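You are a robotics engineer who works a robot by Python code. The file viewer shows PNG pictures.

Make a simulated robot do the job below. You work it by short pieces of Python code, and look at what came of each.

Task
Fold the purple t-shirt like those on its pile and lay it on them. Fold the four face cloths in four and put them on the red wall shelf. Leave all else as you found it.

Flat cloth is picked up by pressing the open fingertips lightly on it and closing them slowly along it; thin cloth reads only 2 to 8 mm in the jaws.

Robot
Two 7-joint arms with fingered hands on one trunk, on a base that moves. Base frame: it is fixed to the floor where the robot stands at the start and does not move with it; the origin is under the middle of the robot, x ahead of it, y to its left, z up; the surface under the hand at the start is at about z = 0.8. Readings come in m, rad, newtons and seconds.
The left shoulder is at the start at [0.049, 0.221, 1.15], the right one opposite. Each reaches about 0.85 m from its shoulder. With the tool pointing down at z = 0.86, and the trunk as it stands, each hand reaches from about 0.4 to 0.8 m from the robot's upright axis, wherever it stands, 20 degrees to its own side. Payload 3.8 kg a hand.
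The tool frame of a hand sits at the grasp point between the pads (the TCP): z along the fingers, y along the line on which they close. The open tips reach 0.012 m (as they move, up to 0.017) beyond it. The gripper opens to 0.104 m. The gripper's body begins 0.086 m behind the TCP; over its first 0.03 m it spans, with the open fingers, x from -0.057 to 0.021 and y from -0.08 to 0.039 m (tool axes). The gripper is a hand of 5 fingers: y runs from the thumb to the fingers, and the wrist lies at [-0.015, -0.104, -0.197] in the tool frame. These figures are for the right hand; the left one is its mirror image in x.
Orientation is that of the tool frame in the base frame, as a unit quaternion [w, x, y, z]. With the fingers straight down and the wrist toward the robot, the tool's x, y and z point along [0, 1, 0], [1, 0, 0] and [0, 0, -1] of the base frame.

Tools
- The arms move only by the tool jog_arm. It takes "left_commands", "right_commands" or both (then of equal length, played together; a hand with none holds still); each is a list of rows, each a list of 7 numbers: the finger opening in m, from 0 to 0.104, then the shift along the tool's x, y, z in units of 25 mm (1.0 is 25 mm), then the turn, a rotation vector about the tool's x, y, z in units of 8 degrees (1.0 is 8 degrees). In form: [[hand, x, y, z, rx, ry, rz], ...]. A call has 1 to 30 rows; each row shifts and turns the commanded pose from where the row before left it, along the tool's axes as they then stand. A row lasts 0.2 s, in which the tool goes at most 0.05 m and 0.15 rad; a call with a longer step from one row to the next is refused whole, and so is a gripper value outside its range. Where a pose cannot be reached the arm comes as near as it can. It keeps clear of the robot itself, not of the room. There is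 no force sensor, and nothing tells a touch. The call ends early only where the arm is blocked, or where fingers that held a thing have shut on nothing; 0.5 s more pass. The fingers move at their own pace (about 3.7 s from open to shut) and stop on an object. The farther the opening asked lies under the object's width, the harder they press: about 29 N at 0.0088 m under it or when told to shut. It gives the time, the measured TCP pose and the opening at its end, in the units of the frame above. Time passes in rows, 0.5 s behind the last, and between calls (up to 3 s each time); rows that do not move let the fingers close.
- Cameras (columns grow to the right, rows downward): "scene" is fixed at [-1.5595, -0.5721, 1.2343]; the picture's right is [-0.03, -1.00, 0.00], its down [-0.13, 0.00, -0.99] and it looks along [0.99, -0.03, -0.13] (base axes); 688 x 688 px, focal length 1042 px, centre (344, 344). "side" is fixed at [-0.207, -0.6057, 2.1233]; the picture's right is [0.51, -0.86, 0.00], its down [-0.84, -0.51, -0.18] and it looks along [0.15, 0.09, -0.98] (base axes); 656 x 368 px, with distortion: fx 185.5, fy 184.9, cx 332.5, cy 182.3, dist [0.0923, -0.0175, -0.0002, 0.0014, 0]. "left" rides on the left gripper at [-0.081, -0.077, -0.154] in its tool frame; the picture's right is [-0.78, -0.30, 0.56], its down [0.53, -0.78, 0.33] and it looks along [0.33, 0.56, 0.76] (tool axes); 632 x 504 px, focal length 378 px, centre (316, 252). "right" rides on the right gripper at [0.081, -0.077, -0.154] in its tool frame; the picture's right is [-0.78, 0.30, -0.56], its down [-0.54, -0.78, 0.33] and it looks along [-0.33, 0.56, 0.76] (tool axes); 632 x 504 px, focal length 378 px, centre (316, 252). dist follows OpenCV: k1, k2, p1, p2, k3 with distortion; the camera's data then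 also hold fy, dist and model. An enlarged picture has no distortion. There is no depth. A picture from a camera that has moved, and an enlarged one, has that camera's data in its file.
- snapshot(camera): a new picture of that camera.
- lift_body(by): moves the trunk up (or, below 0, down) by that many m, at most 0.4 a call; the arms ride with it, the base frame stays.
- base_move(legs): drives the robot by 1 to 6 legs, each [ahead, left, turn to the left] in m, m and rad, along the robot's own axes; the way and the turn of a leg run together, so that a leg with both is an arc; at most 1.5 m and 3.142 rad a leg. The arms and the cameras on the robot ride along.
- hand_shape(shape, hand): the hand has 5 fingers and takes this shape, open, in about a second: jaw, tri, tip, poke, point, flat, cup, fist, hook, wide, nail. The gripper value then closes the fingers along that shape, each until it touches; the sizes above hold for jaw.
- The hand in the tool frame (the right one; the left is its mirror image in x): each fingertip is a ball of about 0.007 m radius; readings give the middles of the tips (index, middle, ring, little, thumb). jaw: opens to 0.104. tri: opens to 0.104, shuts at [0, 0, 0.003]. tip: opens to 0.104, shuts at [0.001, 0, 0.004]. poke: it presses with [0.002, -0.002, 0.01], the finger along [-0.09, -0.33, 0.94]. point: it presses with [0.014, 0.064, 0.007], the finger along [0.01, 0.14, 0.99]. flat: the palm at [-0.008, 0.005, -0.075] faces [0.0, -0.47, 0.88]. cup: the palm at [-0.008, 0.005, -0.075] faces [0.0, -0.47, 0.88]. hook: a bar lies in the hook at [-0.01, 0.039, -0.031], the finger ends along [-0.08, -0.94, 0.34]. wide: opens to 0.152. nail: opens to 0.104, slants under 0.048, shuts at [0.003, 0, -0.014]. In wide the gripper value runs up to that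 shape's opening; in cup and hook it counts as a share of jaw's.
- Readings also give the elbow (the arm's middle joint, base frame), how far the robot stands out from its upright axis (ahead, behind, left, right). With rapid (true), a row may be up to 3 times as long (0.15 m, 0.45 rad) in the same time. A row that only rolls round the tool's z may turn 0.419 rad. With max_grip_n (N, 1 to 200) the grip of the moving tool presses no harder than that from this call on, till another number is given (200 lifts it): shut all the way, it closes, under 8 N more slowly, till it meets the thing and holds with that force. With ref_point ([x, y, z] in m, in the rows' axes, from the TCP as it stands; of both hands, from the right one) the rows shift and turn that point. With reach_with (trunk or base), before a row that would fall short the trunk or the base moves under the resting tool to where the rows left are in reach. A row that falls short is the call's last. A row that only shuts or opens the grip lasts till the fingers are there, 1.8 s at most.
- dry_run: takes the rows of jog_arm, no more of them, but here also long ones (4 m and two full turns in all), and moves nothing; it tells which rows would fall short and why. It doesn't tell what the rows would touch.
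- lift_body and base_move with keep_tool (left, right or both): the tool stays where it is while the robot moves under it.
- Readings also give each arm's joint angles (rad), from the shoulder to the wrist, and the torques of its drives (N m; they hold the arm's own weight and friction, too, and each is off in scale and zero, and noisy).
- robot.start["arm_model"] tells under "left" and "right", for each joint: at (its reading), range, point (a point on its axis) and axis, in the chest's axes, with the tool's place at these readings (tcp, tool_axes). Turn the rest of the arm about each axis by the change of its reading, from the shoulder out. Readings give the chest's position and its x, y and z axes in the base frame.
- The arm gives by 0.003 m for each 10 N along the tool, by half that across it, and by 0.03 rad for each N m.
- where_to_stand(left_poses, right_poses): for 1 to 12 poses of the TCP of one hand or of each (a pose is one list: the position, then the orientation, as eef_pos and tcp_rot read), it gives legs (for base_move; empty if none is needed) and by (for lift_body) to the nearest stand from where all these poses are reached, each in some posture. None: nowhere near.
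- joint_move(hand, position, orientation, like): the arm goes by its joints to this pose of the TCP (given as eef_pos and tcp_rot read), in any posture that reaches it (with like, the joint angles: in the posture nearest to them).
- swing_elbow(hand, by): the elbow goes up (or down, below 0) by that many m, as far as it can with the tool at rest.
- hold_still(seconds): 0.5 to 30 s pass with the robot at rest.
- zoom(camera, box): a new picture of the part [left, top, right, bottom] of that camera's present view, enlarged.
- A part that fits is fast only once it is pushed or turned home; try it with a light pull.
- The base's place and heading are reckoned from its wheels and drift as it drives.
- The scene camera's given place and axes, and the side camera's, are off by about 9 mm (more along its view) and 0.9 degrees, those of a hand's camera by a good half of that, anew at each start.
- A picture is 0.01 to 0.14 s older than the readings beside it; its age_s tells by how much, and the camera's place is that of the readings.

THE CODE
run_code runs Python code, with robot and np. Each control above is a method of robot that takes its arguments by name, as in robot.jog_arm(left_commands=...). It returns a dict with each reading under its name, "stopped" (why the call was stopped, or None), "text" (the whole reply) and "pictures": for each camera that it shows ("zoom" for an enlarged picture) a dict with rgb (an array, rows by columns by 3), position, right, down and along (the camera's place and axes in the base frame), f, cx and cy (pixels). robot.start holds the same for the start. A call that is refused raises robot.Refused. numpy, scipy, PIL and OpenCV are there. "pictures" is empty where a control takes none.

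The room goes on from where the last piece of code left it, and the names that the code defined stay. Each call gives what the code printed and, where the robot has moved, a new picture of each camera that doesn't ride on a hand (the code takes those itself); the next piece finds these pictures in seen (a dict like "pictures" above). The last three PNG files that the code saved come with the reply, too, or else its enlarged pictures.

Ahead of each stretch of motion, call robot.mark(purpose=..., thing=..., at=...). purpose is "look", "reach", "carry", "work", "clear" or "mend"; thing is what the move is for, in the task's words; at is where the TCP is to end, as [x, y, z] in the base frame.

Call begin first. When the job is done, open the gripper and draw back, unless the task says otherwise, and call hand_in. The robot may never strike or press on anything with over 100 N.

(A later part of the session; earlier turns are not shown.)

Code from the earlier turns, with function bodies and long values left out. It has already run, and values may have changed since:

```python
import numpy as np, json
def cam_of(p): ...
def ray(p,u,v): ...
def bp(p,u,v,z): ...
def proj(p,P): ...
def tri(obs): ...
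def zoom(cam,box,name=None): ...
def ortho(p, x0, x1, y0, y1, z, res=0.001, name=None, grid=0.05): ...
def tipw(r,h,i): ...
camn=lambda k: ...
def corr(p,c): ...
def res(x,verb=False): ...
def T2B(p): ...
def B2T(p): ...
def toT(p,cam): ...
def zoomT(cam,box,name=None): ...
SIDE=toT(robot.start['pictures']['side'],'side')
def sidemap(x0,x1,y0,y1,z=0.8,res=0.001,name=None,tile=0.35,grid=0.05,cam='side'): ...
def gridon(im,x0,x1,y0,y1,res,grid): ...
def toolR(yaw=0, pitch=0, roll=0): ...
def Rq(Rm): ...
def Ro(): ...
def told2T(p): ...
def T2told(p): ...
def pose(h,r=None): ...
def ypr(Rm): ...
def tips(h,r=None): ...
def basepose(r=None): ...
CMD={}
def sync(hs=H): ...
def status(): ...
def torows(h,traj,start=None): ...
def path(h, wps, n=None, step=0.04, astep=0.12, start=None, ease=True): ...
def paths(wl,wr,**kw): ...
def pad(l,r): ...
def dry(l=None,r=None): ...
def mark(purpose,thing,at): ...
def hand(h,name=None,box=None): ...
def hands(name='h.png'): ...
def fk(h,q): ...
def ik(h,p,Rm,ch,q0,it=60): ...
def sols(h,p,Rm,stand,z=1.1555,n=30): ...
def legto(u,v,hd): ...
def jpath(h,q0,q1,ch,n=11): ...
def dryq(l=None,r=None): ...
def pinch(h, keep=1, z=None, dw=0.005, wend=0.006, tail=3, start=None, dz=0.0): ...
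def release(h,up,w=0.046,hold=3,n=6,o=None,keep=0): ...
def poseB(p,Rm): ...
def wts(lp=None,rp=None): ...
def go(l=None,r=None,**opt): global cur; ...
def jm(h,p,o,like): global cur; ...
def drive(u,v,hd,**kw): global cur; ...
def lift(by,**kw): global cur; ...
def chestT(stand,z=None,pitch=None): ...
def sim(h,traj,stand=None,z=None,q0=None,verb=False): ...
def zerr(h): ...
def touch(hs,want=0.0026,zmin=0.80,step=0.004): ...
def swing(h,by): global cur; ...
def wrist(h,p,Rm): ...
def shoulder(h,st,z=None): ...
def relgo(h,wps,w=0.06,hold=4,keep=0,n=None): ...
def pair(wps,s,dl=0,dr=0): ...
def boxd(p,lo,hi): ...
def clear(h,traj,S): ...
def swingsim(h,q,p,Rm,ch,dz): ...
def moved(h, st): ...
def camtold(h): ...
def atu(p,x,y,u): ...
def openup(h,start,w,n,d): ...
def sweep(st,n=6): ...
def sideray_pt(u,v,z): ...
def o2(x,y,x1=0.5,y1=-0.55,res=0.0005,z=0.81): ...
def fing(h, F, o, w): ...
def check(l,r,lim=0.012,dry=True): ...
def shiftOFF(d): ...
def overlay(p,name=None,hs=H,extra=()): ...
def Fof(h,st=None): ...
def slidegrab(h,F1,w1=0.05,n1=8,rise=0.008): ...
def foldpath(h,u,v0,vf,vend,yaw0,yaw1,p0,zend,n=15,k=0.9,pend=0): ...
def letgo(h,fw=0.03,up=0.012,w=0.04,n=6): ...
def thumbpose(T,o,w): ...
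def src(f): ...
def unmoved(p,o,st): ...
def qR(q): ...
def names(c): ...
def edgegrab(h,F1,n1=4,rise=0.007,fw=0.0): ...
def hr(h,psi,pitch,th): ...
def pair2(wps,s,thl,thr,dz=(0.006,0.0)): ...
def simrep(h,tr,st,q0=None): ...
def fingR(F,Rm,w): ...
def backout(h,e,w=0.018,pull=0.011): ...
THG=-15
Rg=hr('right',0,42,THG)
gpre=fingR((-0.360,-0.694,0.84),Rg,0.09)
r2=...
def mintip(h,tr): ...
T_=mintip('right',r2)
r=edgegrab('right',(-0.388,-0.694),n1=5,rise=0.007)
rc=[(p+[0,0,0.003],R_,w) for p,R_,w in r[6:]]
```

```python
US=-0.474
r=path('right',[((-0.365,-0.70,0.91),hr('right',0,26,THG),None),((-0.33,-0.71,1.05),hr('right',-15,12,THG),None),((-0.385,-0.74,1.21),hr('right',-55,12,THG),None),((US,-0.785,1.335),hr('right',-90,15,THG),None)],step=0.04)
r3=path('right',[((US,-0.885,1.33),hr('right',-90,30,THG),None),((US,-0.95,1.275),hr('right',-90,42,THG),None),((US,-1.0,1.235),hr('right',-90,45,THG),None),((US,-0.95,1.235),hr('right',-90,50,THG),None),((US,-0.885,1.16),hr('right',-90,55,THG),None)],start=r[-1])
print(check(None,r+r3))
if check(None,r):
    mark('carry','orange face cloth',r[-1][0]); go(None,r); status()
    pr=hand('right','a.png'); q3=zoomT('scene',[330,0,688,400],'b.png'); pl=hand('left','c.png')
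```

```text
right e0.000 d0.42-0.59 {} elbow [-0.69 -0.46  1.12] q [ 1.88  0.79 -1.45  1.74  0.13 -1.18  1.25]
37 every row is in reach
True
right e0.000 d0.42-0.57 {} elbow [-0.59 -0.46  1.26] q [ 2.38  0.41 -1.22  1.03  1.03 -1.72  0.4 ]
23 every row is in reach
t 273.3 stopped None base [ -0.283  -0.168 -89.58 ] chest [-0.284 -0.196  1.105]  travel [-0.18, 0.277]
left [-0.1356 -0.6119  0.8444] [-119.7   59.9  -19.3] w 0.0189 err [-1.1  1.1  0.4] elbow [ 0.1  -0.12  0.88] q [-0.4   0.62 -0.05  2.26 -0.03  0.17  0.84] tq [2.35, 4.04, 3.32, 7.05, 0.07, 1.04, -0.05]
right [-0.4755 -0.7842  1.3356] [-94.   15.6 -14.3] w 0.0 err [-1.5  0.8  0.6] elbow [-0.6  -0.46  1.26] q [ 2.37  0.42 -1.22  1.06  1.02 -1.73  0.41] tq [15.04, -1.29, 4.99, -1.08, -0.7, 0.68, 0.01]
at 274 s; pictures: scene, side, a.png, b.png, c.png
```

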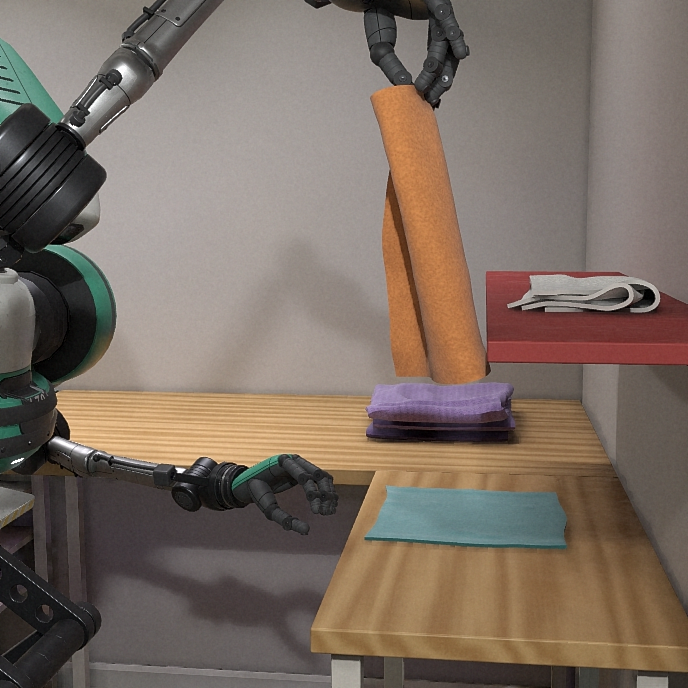

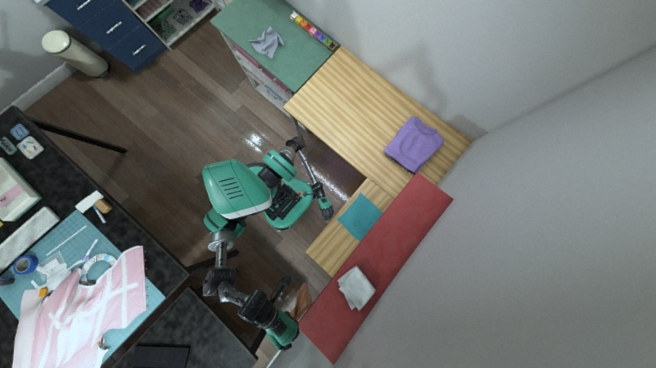

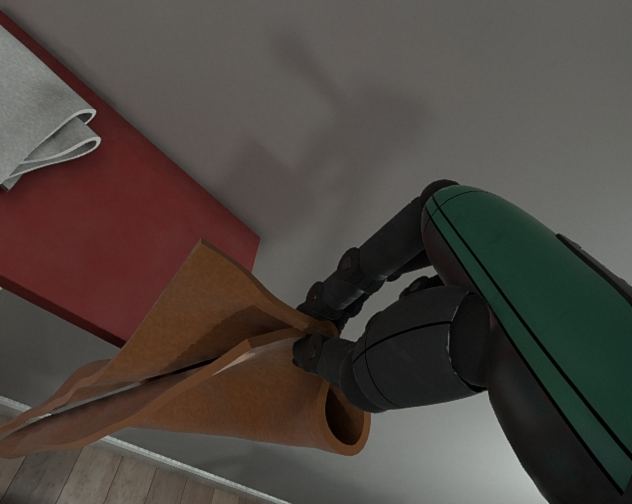

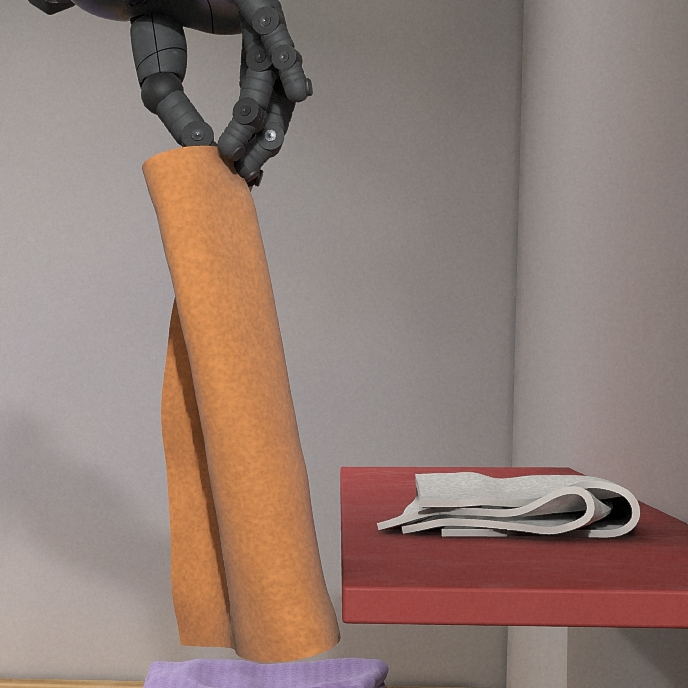

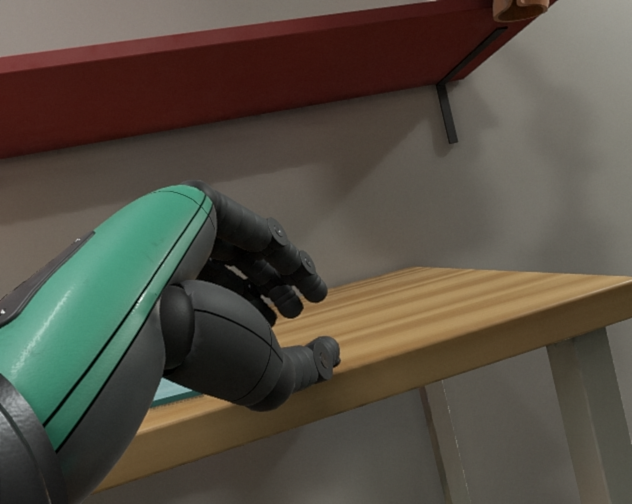

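```python
c_=proj(SIDE,np.array([US,-0.79,1.2])); q1=zoomT('side',[c_[0]-45,c_[1]-30,c_[0]+45,c_[1]+30],'a.png')
pl=hand('left','b.png',[460,0,600,80]); pr=hand('right','c.png',[0,220,400,504]); print(tips('right'))
```

```text
[[-0.46983912 -0.78914295  1.33086486]
 [-0.48358272 -0.78898885  1.33331226]
 [-0.50163042 -0.78251411  1.3418772 ]
 [-0.5128293  -0.81510416  1.36727117]
 [-0.4759267  -0.77422975  1.3296826 ]]
at 276 s; pictures: a.png, b.png, c.png
```

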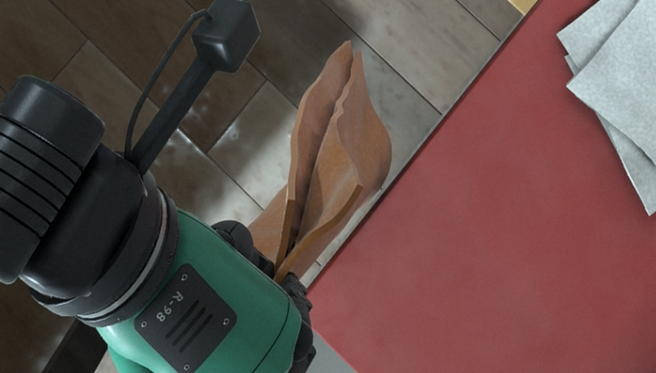

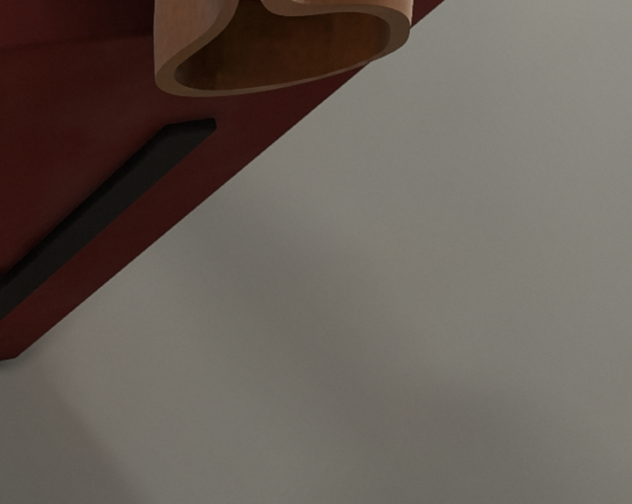

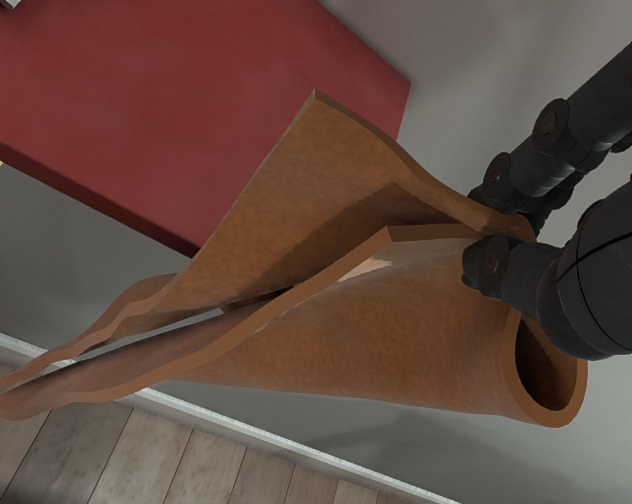

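```python
for px in [(158,75),(200,93),(290,82),(360,62),(408,38),(385,12),(300,8),(262,2),(240,5),(205,38)]:
    print(px,bp(pl,*px,1.093).round(3))
print(pl['position'])
print('side',bp(q1,350,42,1.10).round(3),bp(q1,358,52,1.10).round(3),bp(q1,390,160,1.10).round(3),bp(q1,362,186,1.345).round(3),bp(q1,290,200,1.345).round(3))
q3=zoomT('scene',[340,60,520,400],'a.png')
for px in [(180,645),(233,655),(340,645),(280,662)]: pass
print('hand',bp(pr,315,92,1.345).round(3),bp(pr,388,228,1.345).round(3),bp(pr,555,425,1.335).round(3))
```

```text
(158, 75) [-0.46  -0.831  1.093]
(200, 93) [-0.482 -0.844  1.093]
(290, 82) [-0.513 -0.847  1.093]
(360, 62) [-0.532 -0.843  1.093]
(408, 38) [-0.54  -0.834  1.093]
(385, 12) [-0.52  -0.82   1.093]
(300, 8) [-0.487 -0.811  1.093]
(262, 2) [-0.471 -0.805  1.093]
(240, 5) [-0.465 -0.805  1.093]
(205, 38) [-0.464 -0.817  1.093]
[-0.11271356 -0.42656179  0.88076959]
side [-0.427 -0.746  1.1  ] [-0.428 -0.756  1.1  ] [-0.469 -0.825  1.1  ] [-0.402 -0.777  1.345] [-0.434 -0.75   1.345]
hand [-0.401 -0.775  1.345] [-0.432 -0.755  1.345] [-0.518 -0.739  1.335]
at 276 s; pictures: a.png
```

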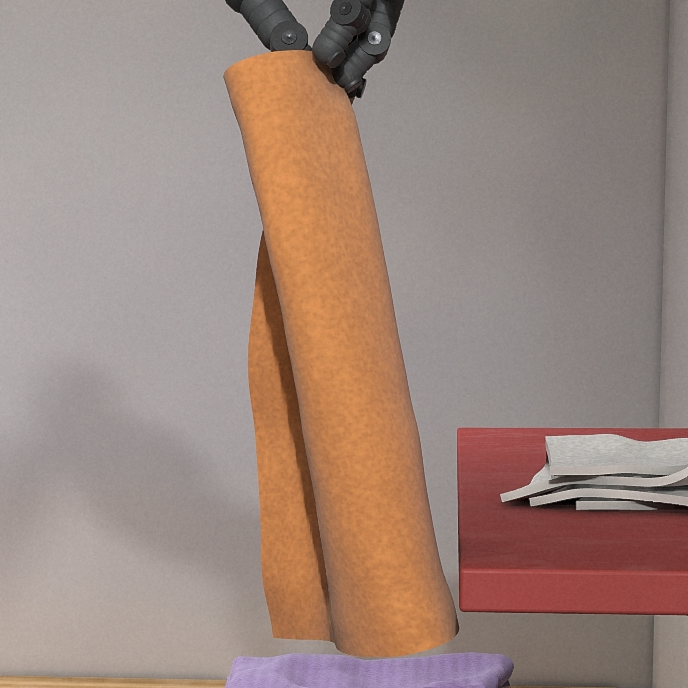

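```python
r=path('right',[((US,-0.79,1.275),hr('right',-90,10,THG),None)],n=5)
l=path('left',[(CMD['left'][0]+[0,-0.03,0.03],hr('left',-90,48,28),0.02)],n=5)
if check(l,r):
    mark('carry','orange face cloth',(US,-0.99,1.265)); go(l,r)
    ST=np.array([-0.283,-0.262,-89.6]); sw=sweep(ST); print(sw)
    if not sw or min(sw.values())>0.01:
        drive(*ST); status()
        pr=hand('right','a.png'); q3=zoomT('scene',[330,40,688,400],'b.png'); c_=proj(SIDE,np.array([US,-0.85,1.17])); q1=zoomT('side',[c_[0]-45,c_[1]-30,c_[0]+45,c_[1]+30],'c.png')
```

```text
left e0.000 d0.29-0.32 {} elbow [ 0.12 -0.15  0.88] q [-0.25  0.66 -0.08  2.37  0.   -0.23  0.87]
right e0.000 d0.55-0.57 {} elbow [-0.61 -0.47  1.24] q [ 2.28  0.48 -1.25  1.16  1.07 -1.73  0.46]
5 every row is in reach
{}
t 279.4 stopped None base [ -0.284  -0.26  -89.408] chest [-0.283 -0.29   1.105]  travel [-0.18, 0.277]
left [-0.134  -0.7357  0.8749] [-111.3   51.5  -18.4] w 0.0201 err [0. 0. 0.] elbow [ 0.12 -0.25  0.88] q [-0.26  0.66 -0.07  2.38  0.   -0.23  0.86] tq [2.93, 4.06, 3.5, 6.57, -0.13, 1.02, -0.05]
right [-0.4734 -0.8836  1.2754] [-92.6  10.5 -14.6] w 0.0 err [0. 0. 0.] elbow [-0.61 -0.57  1.24] q [ 2.29  0.49 -1.25  1.18  1.07 -1.74  0.47] tq [14.77, -1.38, 5.99, -1.1, -0.65, 0.75, -0.03]
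at 280 s; pictures: scene, side, a.png, b.png, c.png
```

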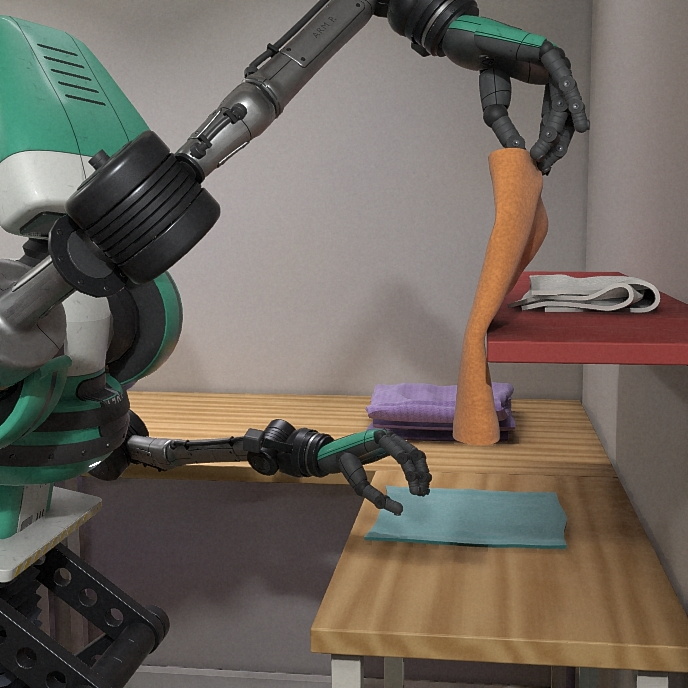

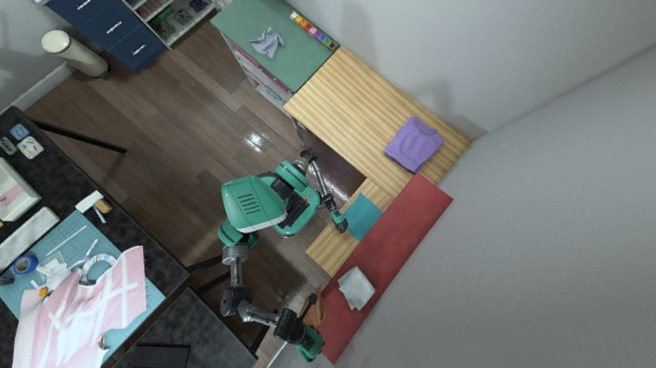

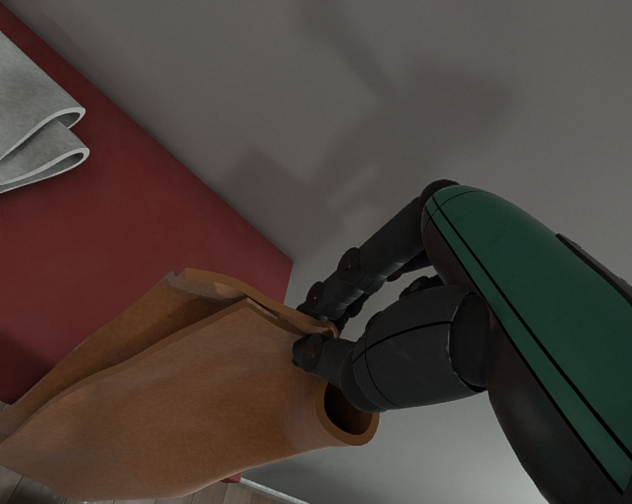

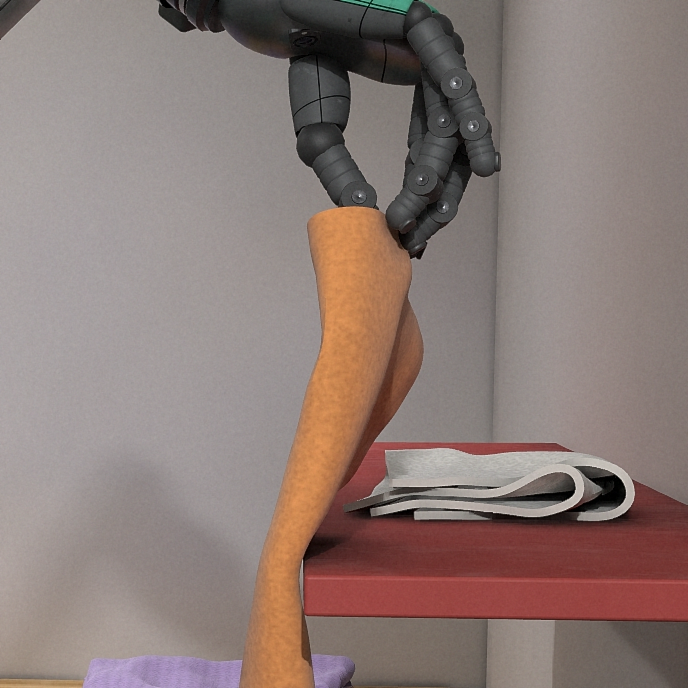

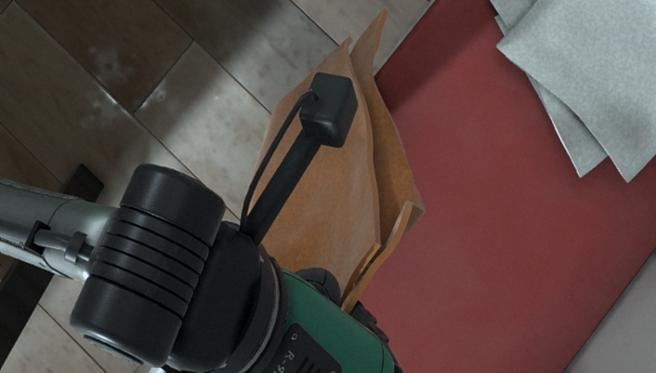

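```python
r=path('right',[((US,-0.945,1.27),hr('right',-90,18,THG),None),((US,-1.0,1.255),hr('right',-90,27,THG),None)],n=8)
if check(None,r):
    go(None,r); status()
    pr=hand('right','a.png'); q3=zoomT('scene',[430,120,688,400],'b.png'); sidemap(-0.62,-0.27,-1.07,-0.77,z=1.135,res=0.0006,name='c.png')
```

```text
right e0.000 d0.55-0.57 {} elbow [-0.59 -0.58  1.21] q [ 2.18  0.41 -1.34  1.01  0.85 -1.29  0.53]
8 every row is in reach
t 283.5 stopped None base [ -0.284  -0.26  -89.408] chest [-0.283 -0.291  1.104]  travel [-0.18, 0.277]
left [-0.1338 -0.7359  0.8749] [-111.3   51.5  -18.4] w 0.0201 err [ 0.1 -0.2  0. ] elbow [ 0.12 -0.25  0.88] q [-0.26  0.66 -0.07  2.38  0.01 -0.24  0.86] tq [3.42, 3.83, 3.48, 6.15, -0.15, 1.13, -0.1]
right [-0.474  -1.0001  1.2549] [-97.1  27.9 -13.2] w 0.0 err [-0.  -0.1 -0.1] elbow [-0.6  -0.59  1.21] q [ 2.17  0.43 -1.33  1.04  0.84 -1.31  0.55] tq [17.18, -0.33, 6.17, -0.18, -0.8, 0.91, 0.0]
at 284 s; pictures: scene, side, a.png, b.png, c.png
```

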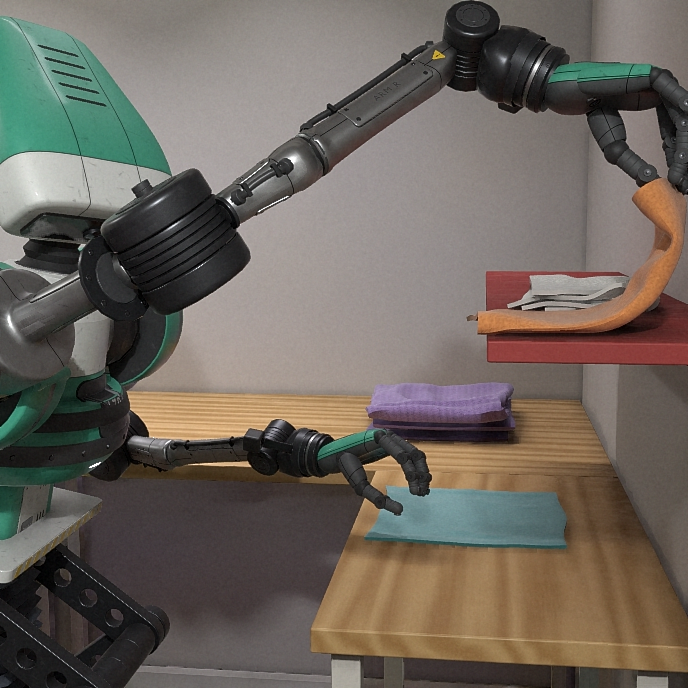

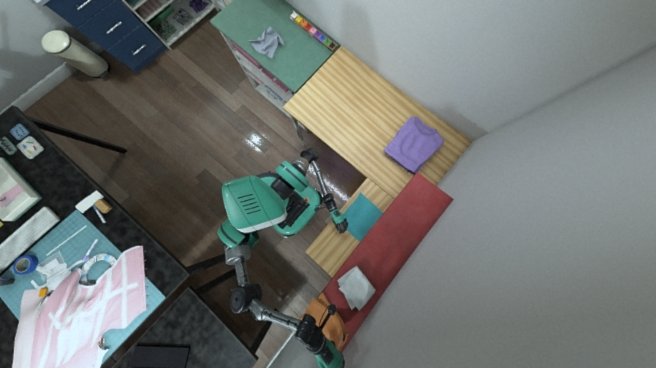

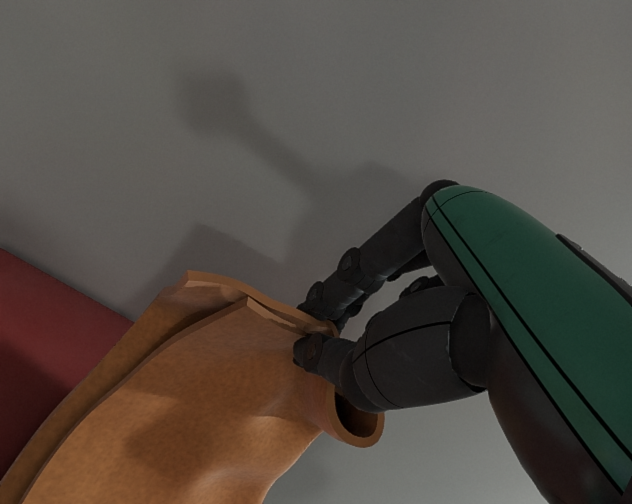

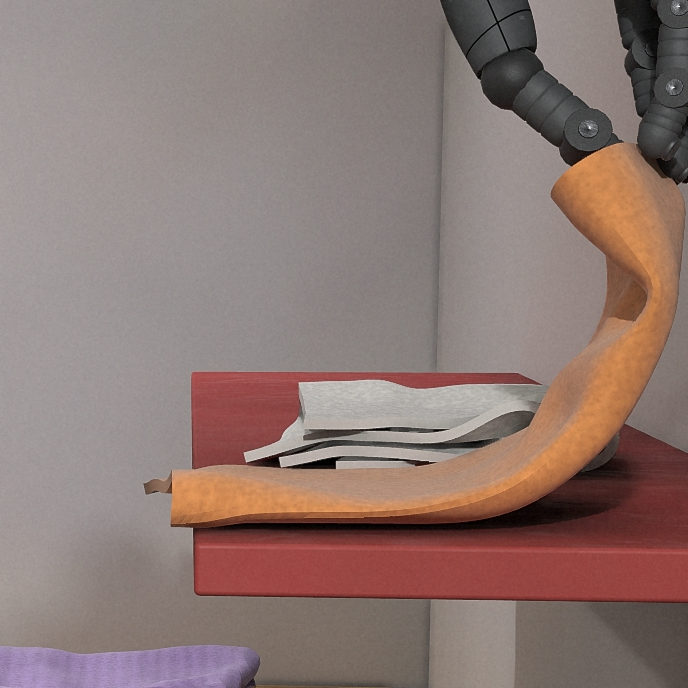

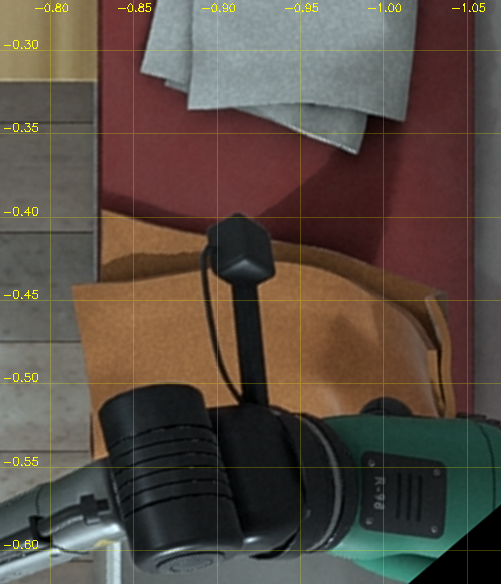

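```python
oM=hr('left',-98,56,8)
preM=fingR((-0.450,-0.805,1.168),oM,0.04)
l=path('left',[((-0.27,-0.745,0.925),hr('left',-95,50,22),0.04),((-0.405,-0.755,1.06),hr('left',-97,52,14),0.04),preM])
if check(l,None):
    mark('mend','orange face cloth',preM[0]); go(l,None); status()
    pl=hand('left'); overlay(pl,'a.png',hs=('left',),extra=[(-0.44,-0.813,1.135),(-0.396,-0.83,1.13)])
    q3=zoomT('scene',[390,240,540,390]); overlay(q3,'b.png',hs=('left',),extra=[(-0.44,-0.813,1.135),(-0.396,-0.83,1.13)])
    c_=proj(SIDE,np.array([-0.44,-0.81,1.14])); q1=zoomT('side',[c_[0]-25,c_[1]-16,c_[0]+25,c_[1]+16]); overlay(q1,'c.png',hs=('left',),extra=[(-0.44,-0.813,1.135),(-0.396,-0.83,1.13)])
```

```text
left e0.000 d0.28-0.41 {} elbow [-0.14 -0.56  0.94] q [ 1.12 -0.2  -0.92  1.9  -0.46 -1.38  0.81]
15 every row is in reach
t 287.4 stopped None base [ -0.284  -0.26  -89.408] chest [-0.283 -0.291  1.104]  travel [-0.18, 0.277]
left [-0.4466 -0.7866  1.1479] [-104.8   56.1   -4.7] w 0.0403 err [0.4 0.4 0.2] elbow [-0.1  -0.6   0.99] q [ 1.34 -0.05 -1.06  1.92 -0.29 -1.48  1.04] tq [11.98, -3.19, 6.43, 2.5, -1.0, 0.79, -0.06]
right [-0.474  -1.0004  1.2539] [-97.1  27.9 -13.2] w 0.0 err [ 0.  -0.4 -1.1] elbow [-0.6  -0.59  1.21] q [ 2.17  0.43 -1.33  1.04  0.84 -1.31  0.55] tq [17.93, -0.82, 6.61, -0.7, -0.71, 0.75, -0.07]
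at 288 s; pictures: scene, side, a.png, b.png, c.png
```

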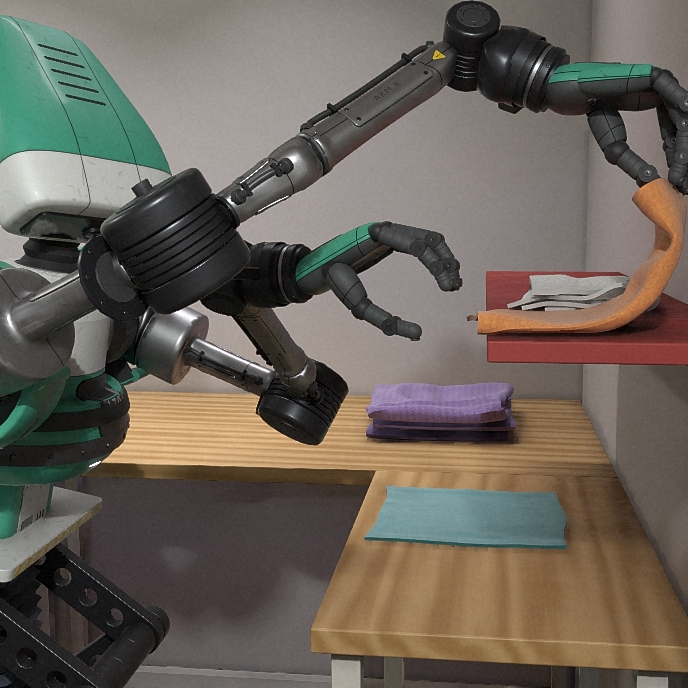

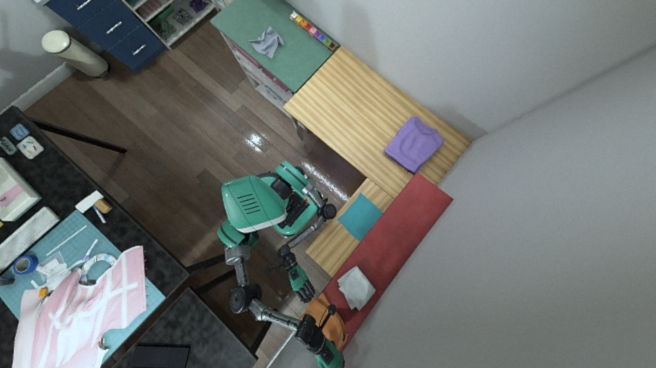

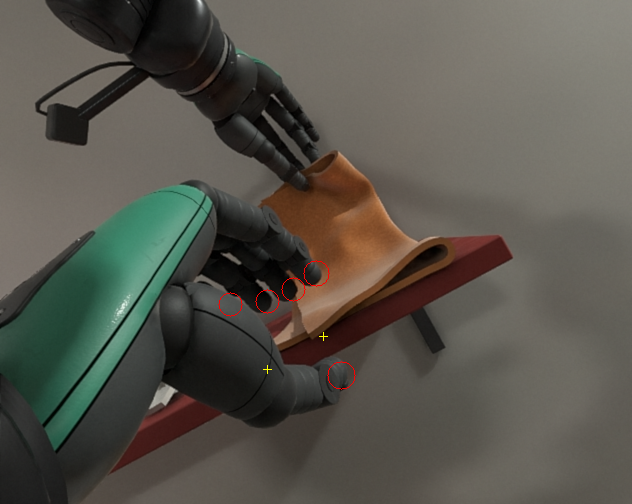

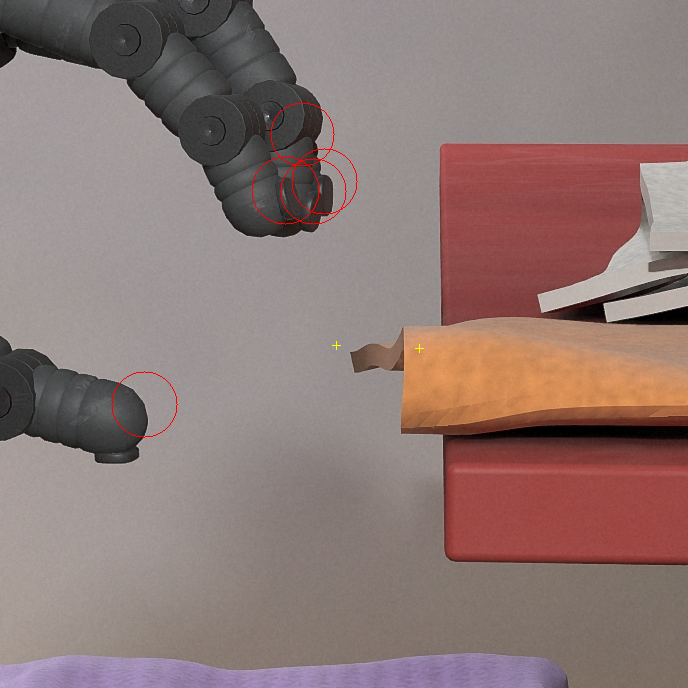

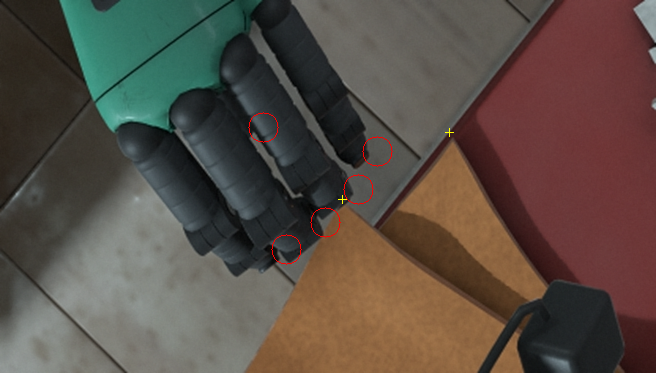

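```python
Fm=np.array([-0.445,-0.8365,1.149])
l=path('left',[fingR(Fm,oM,0.04)],n=4)
for w in np.arange(0.035,0.0,-0.005): l.append(fingR(Fm+[0,0,0.002*np.clip((0.02-w)/0.015,0,1)],oM,w)[:2]+(w if w>=0.013 else 0.0,))
l+=[l[-1]]*2
if check(l,None):
    mark('mend','orange face cloth',l[-1][0]); go(l,None); status()
    pl=hand('left','a.png',[230,220,470,420]); q3=zoomT('scene',[390,240,540,390],'b.png')
```

```text
left e0.000 d0.41-0.43 {} elbow [-0.09 -0.6   1.  ] q [ 1.38 -0.02 -1.04  1.79 -0.25 -1.35  1.07]
14 every row is in reach
t 290.9 stopped None base [ -0.284  -0.26  -89.408] chest [-0.283 -0.291  1.104]  travel [-0.18, 0.277]
left [-0.4439 -0.8293  1.1476] [-104.8   56.2   -4.8] w 0.0 err [-0.4  0.3  0.3] elbow [-0.09 -0.6   1.01] q [ 1.41 -0.   -1.07  1.81 -0.23 -1.37  1.1 ] tq [12.85, -2.7, 6.62, 2.25, -0.88, 0.57, -0.04]
right [-0.474  -1.0004  1.2543] [-97.1  27.9 -13.2] w 0.0 err [ 0.  -0.4 -0.7] elbow [-0.6  -0.59  1.21] q [ 2.17  0.43 -1.33  1.04  0.84 -1.31  0.55] tq [17.42, -0.68, 6.36, -0.4, -0.74, 0.81, -0.03]
at 291 s; pictures: scene, side, a.png, b.png
```

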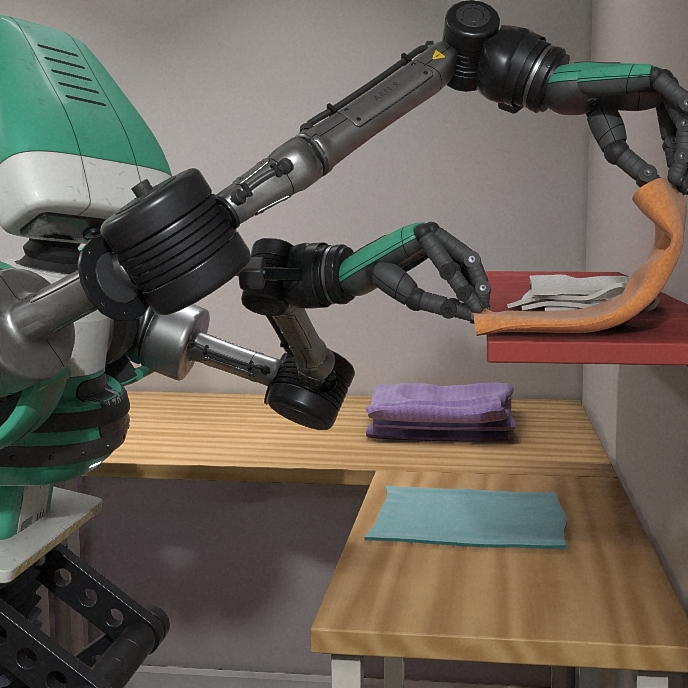

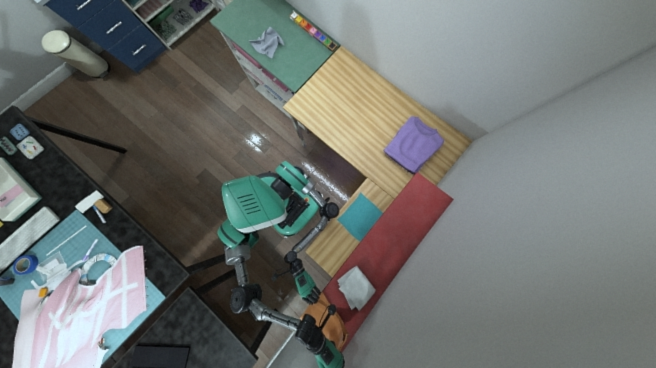

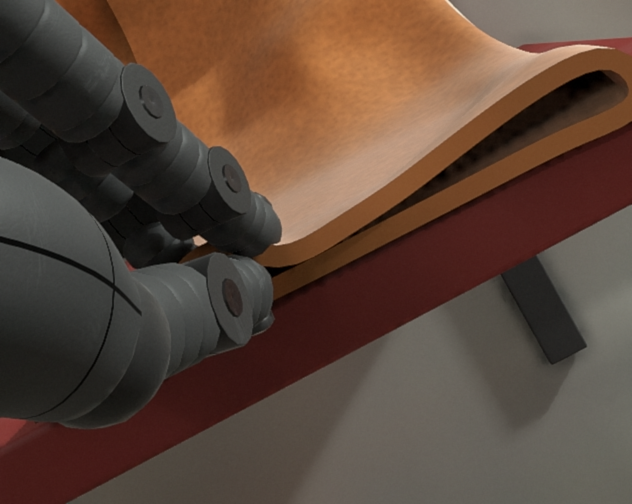

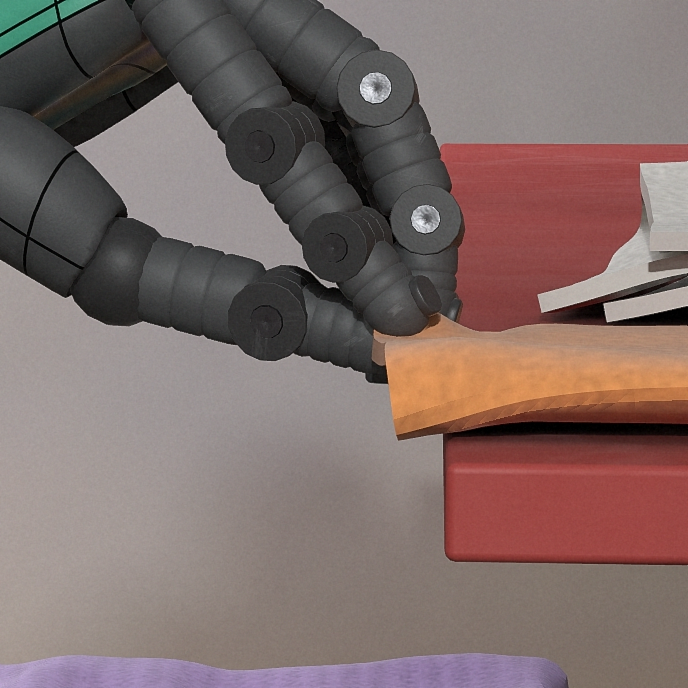

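```python
p0=CMD['left'][0]
l=path('left',[(p0+[0.006,0,0.011],None,None),(p0+[0.037,-0.006,0.013],None,None)],n=7)
go(l,None); status()
pl=hand('left','a.png',[200,130,560,430]); q3=zoomT('scene',[430,120,688,400],'b.png'); sidemap(-0.62,-0.27,-1.07,-0.77,z=1.135,res=0.0006,name='c.png')
```

```text
t 292.9 stopped None base [ -0.284  -0.26  -89.408] chest [-0.283 -0.29   1.104]  travel [-0.18, 0.277]
left [-0.4068 -0.8355  1.1602] [-104.8   56.2   -4.8] w 0.0 err [-0.3  0.1 -0.1] elbow [-0.06 -0.61  1.01] q [ 1.4   0.09 -1.01  1.89 -0.16 -1.36  1.06] tq [14.06, -3.06, 7.1, 1.74, -0.86, 0.74, -0.1]
right [-0.4741 -1.0004  1.2543] [-97.2  27.9 -13.2] w 0.0 err [-0.1 -0.4 -0.7] elbow [-0.6  -0.59  1.21] q [ 2.17  0.43 -1.33  1.04  0.84 -1.31  0.55] tq [17.66, -0.84, 6.41, -0.43, -0.74, 0.82, -0.04]
at 293 s; pictures: scene, side, a.png, b.png, c.png
```

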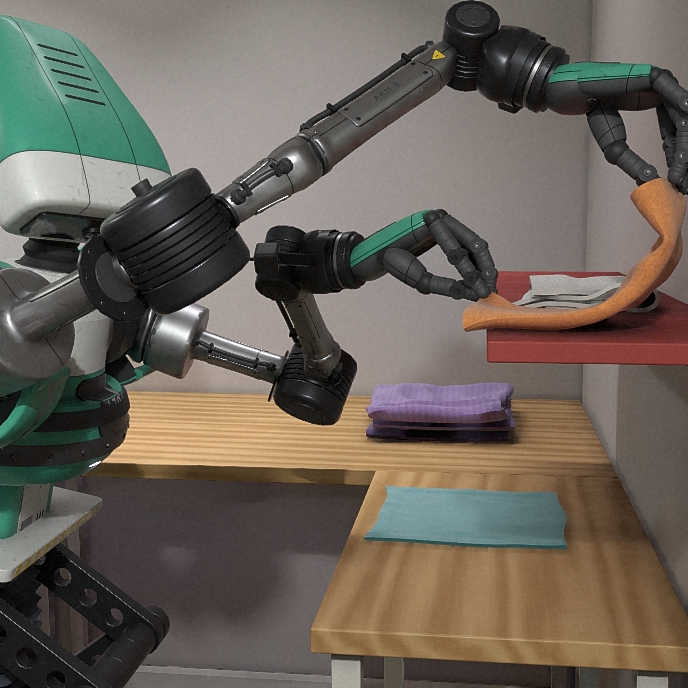

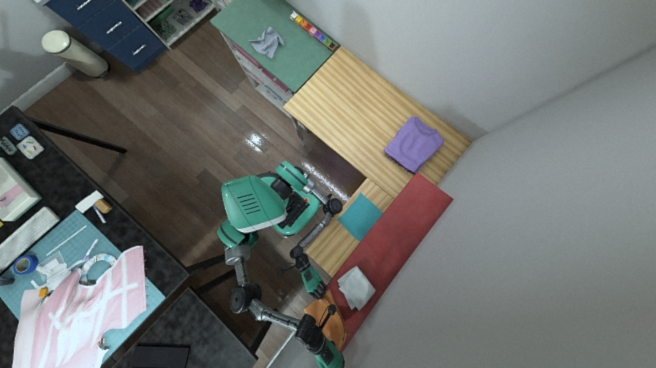

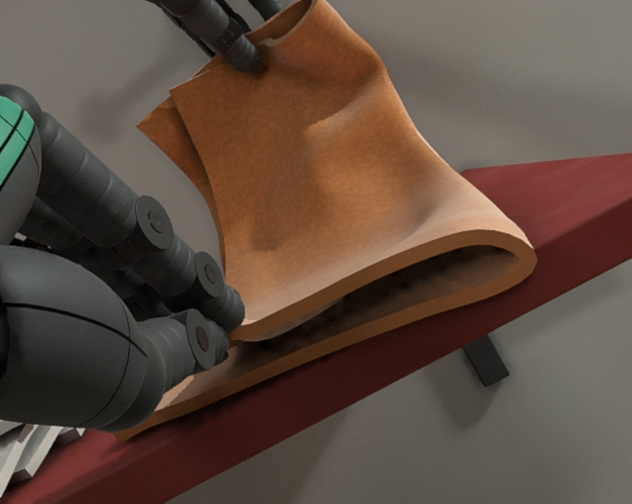

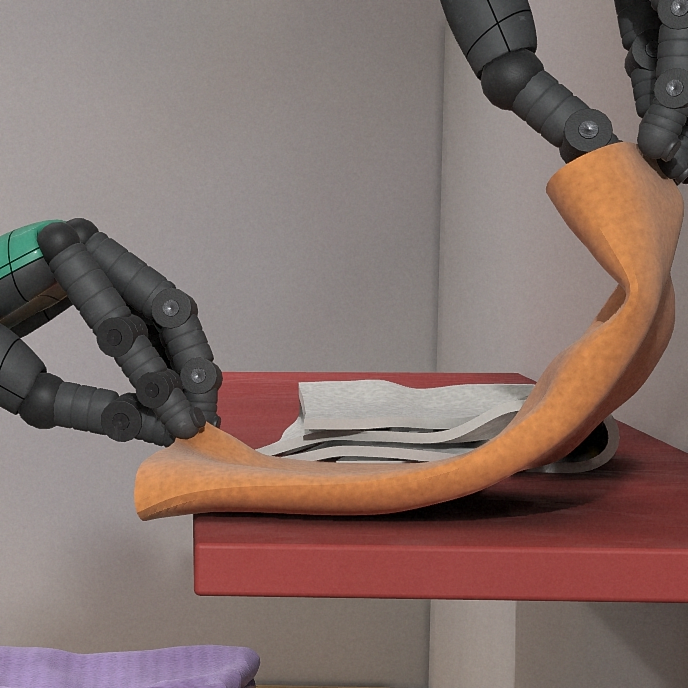

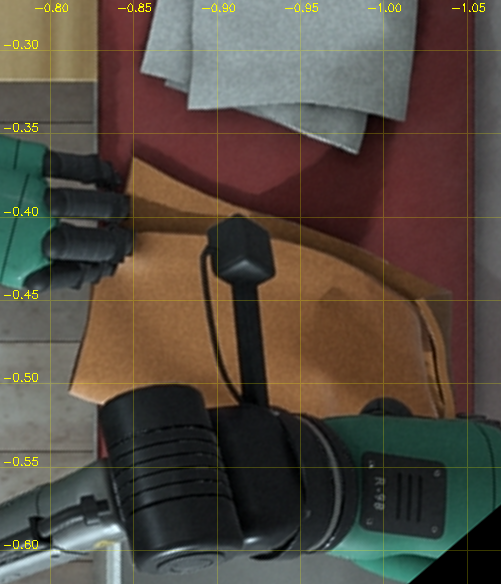

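```python
p0=CMD['left'][0]
l=path('left',[((-0.432,-0.838,1.20),hr('left',-98,56,8),None),((-0.468,-0.842,1.232),hr('left',-98,56,8),None)],n=8)
if check(l,None):
    go(l,None); status()
    pl=hand('left','a.png'); q3=zoomT('scene',[430,120,688,400],'b.png'); sidemap(-0.62,-0.27,-1.07,-0.77,z=1.135,res=0.0006,name='c.png')
```

```text
left e0.000 d0.42-0.48 {} elbow [-0.12 -0.61  1.07] q [ 1.63 -0.13 -0.98  1.57 -0.09 -1.35  1.04]
8 every row is in reach
t 295.1 stopped None base [ -0.284  -0.26  -89.408] chest [-0.283 -0.291  1.104]  travel [-0.18, 0.277]
left [-0.4682 -0.8417  1.2328] [-105.1   56.2   -4.4] w 0.0 err [-0.2  0.3  0.8] elbow [-0.1  -0.62  1.11] q [ 1.76 -0.06 -1.1   1.58  0.03 -1.36  1.17] tq [13.85, -0.59, 7.55, 0.48, -0.99, 0.47, -0.07]
right [-0.4738 -1.0005  1.2541] [-97.1  27.9 -13.2] w 0.0 err [ 0.2 -0.5 -0.9] elbow [-0.6  -0.59  1.21] q [ 2.17  0.43 -1.33  1.04  0.84 -1.31  0.55] tq [17.86, -1.09, 6.6, -0.73, -0.7, 0.78, -0.04]
at 295 s; pictures: scene, side, a.png, b.png, c.png
```

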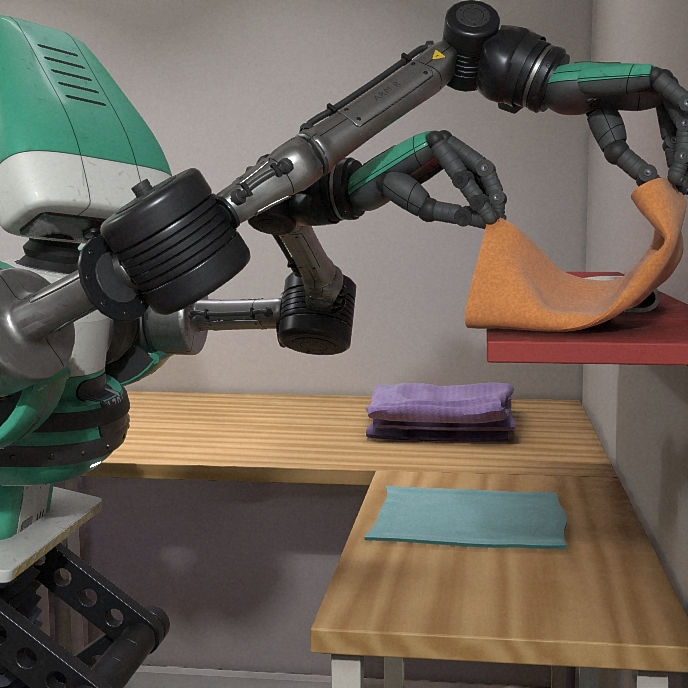

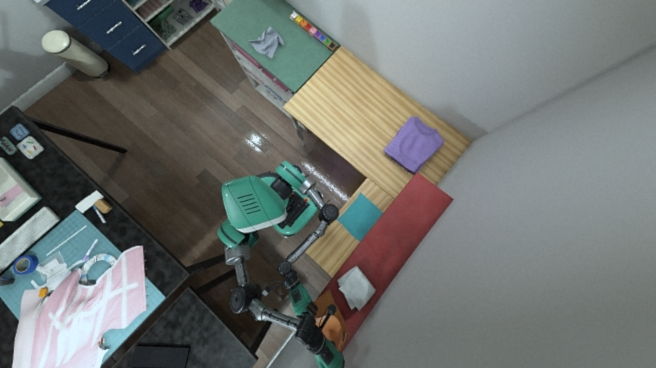

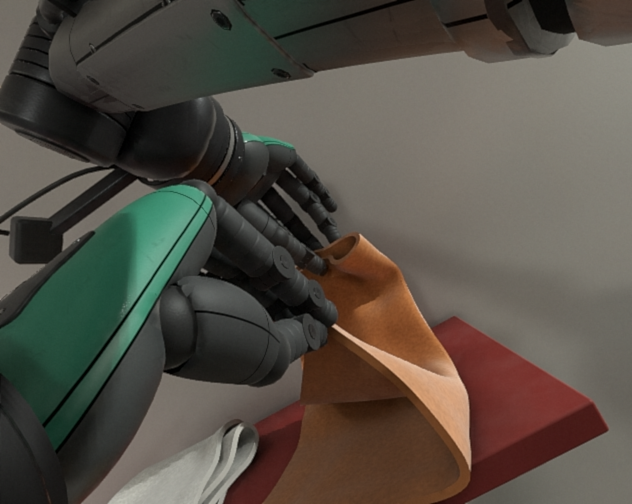

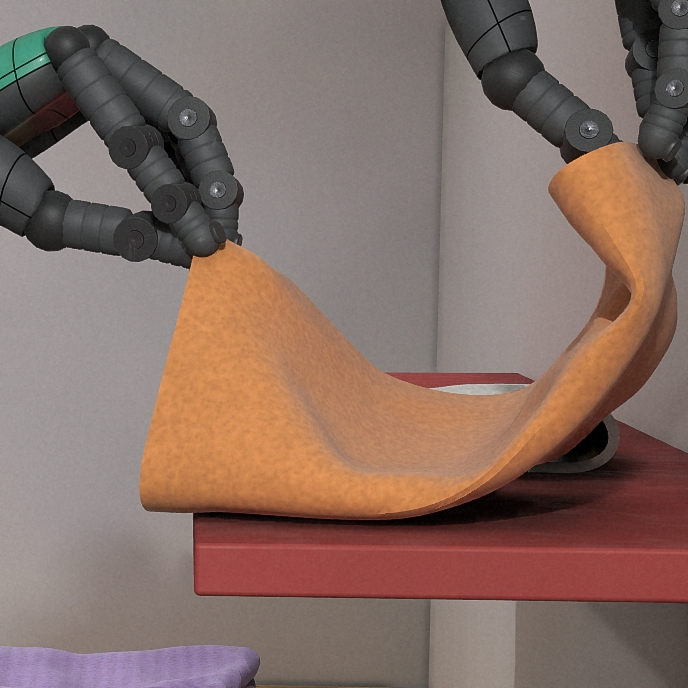

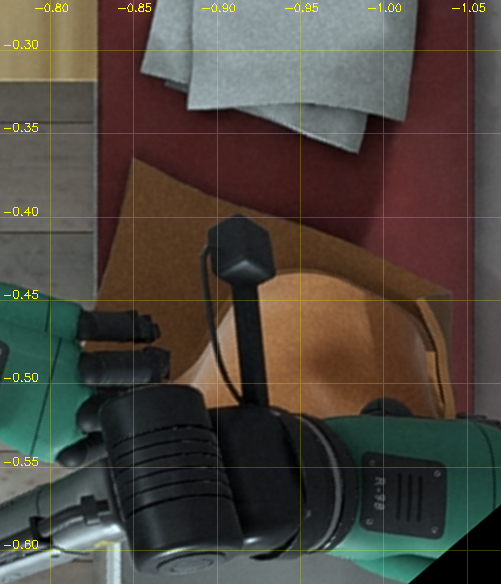

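```python
oM2=hr('left',-98,56,8)
l=path('left',[((-0.44,-0.842,1.243),oM2,None),((-0.405,-0.847,1.226),oM2,None),((-0.38,-0.852,1.192),oM2,None),((-0.372,-0.854,1.163),oM2,None)],n=11)
if check(l,None):
    go(l,None); status()
    pl=hand('left','a.png'); q3=zoomT('scene',[430,120,688,400],'b.png'); sidemap(-0.62,-0.27,-1.07,-0.77,z=1.135,res=0.0006,name='c.png')
```

```text
left e0.000 d0.41-0.48 {} elbow [-0.   -0.61  1.05] q [ 1.56  0.29 -1.12  1.9  -0.01 -1.29  1.21]
11 every row is in reach
t 298.0 stopped None base [ -0.284  -0.26  -89.408] chest [-0.283 -0.291  1.103]  travel [-0.18, 0.277]
left [-0.372  -0.854   1.1632] [-104.4   56.3   -4.3] w 0.0 err [-0.  -0.   0.2] elbow [ 0.   -0.61  1.06] q [ 1.59  0.29 -1.14  1.92  0.   -1.31  1.24] tq [14.43, -1.47, 7.78, 0.66, -0.95, 0.4, -0.09]
right [-0.474  -1.0003  1.2543] [-97.1  27.9 -13.2] w 0.0 err [ 0.  -0.3 -0.7] elbow [-0.6  -0.59  1.21] q [ 2.17  0.43 -1.33  1.04  0.84 -1.31  0.55] tq [17.43, -0.9, 6.32, -0.34, -0.75, 0.83, -0.02]
at 298 s; pictures: scene, side, a.png, b.png, c.png
```

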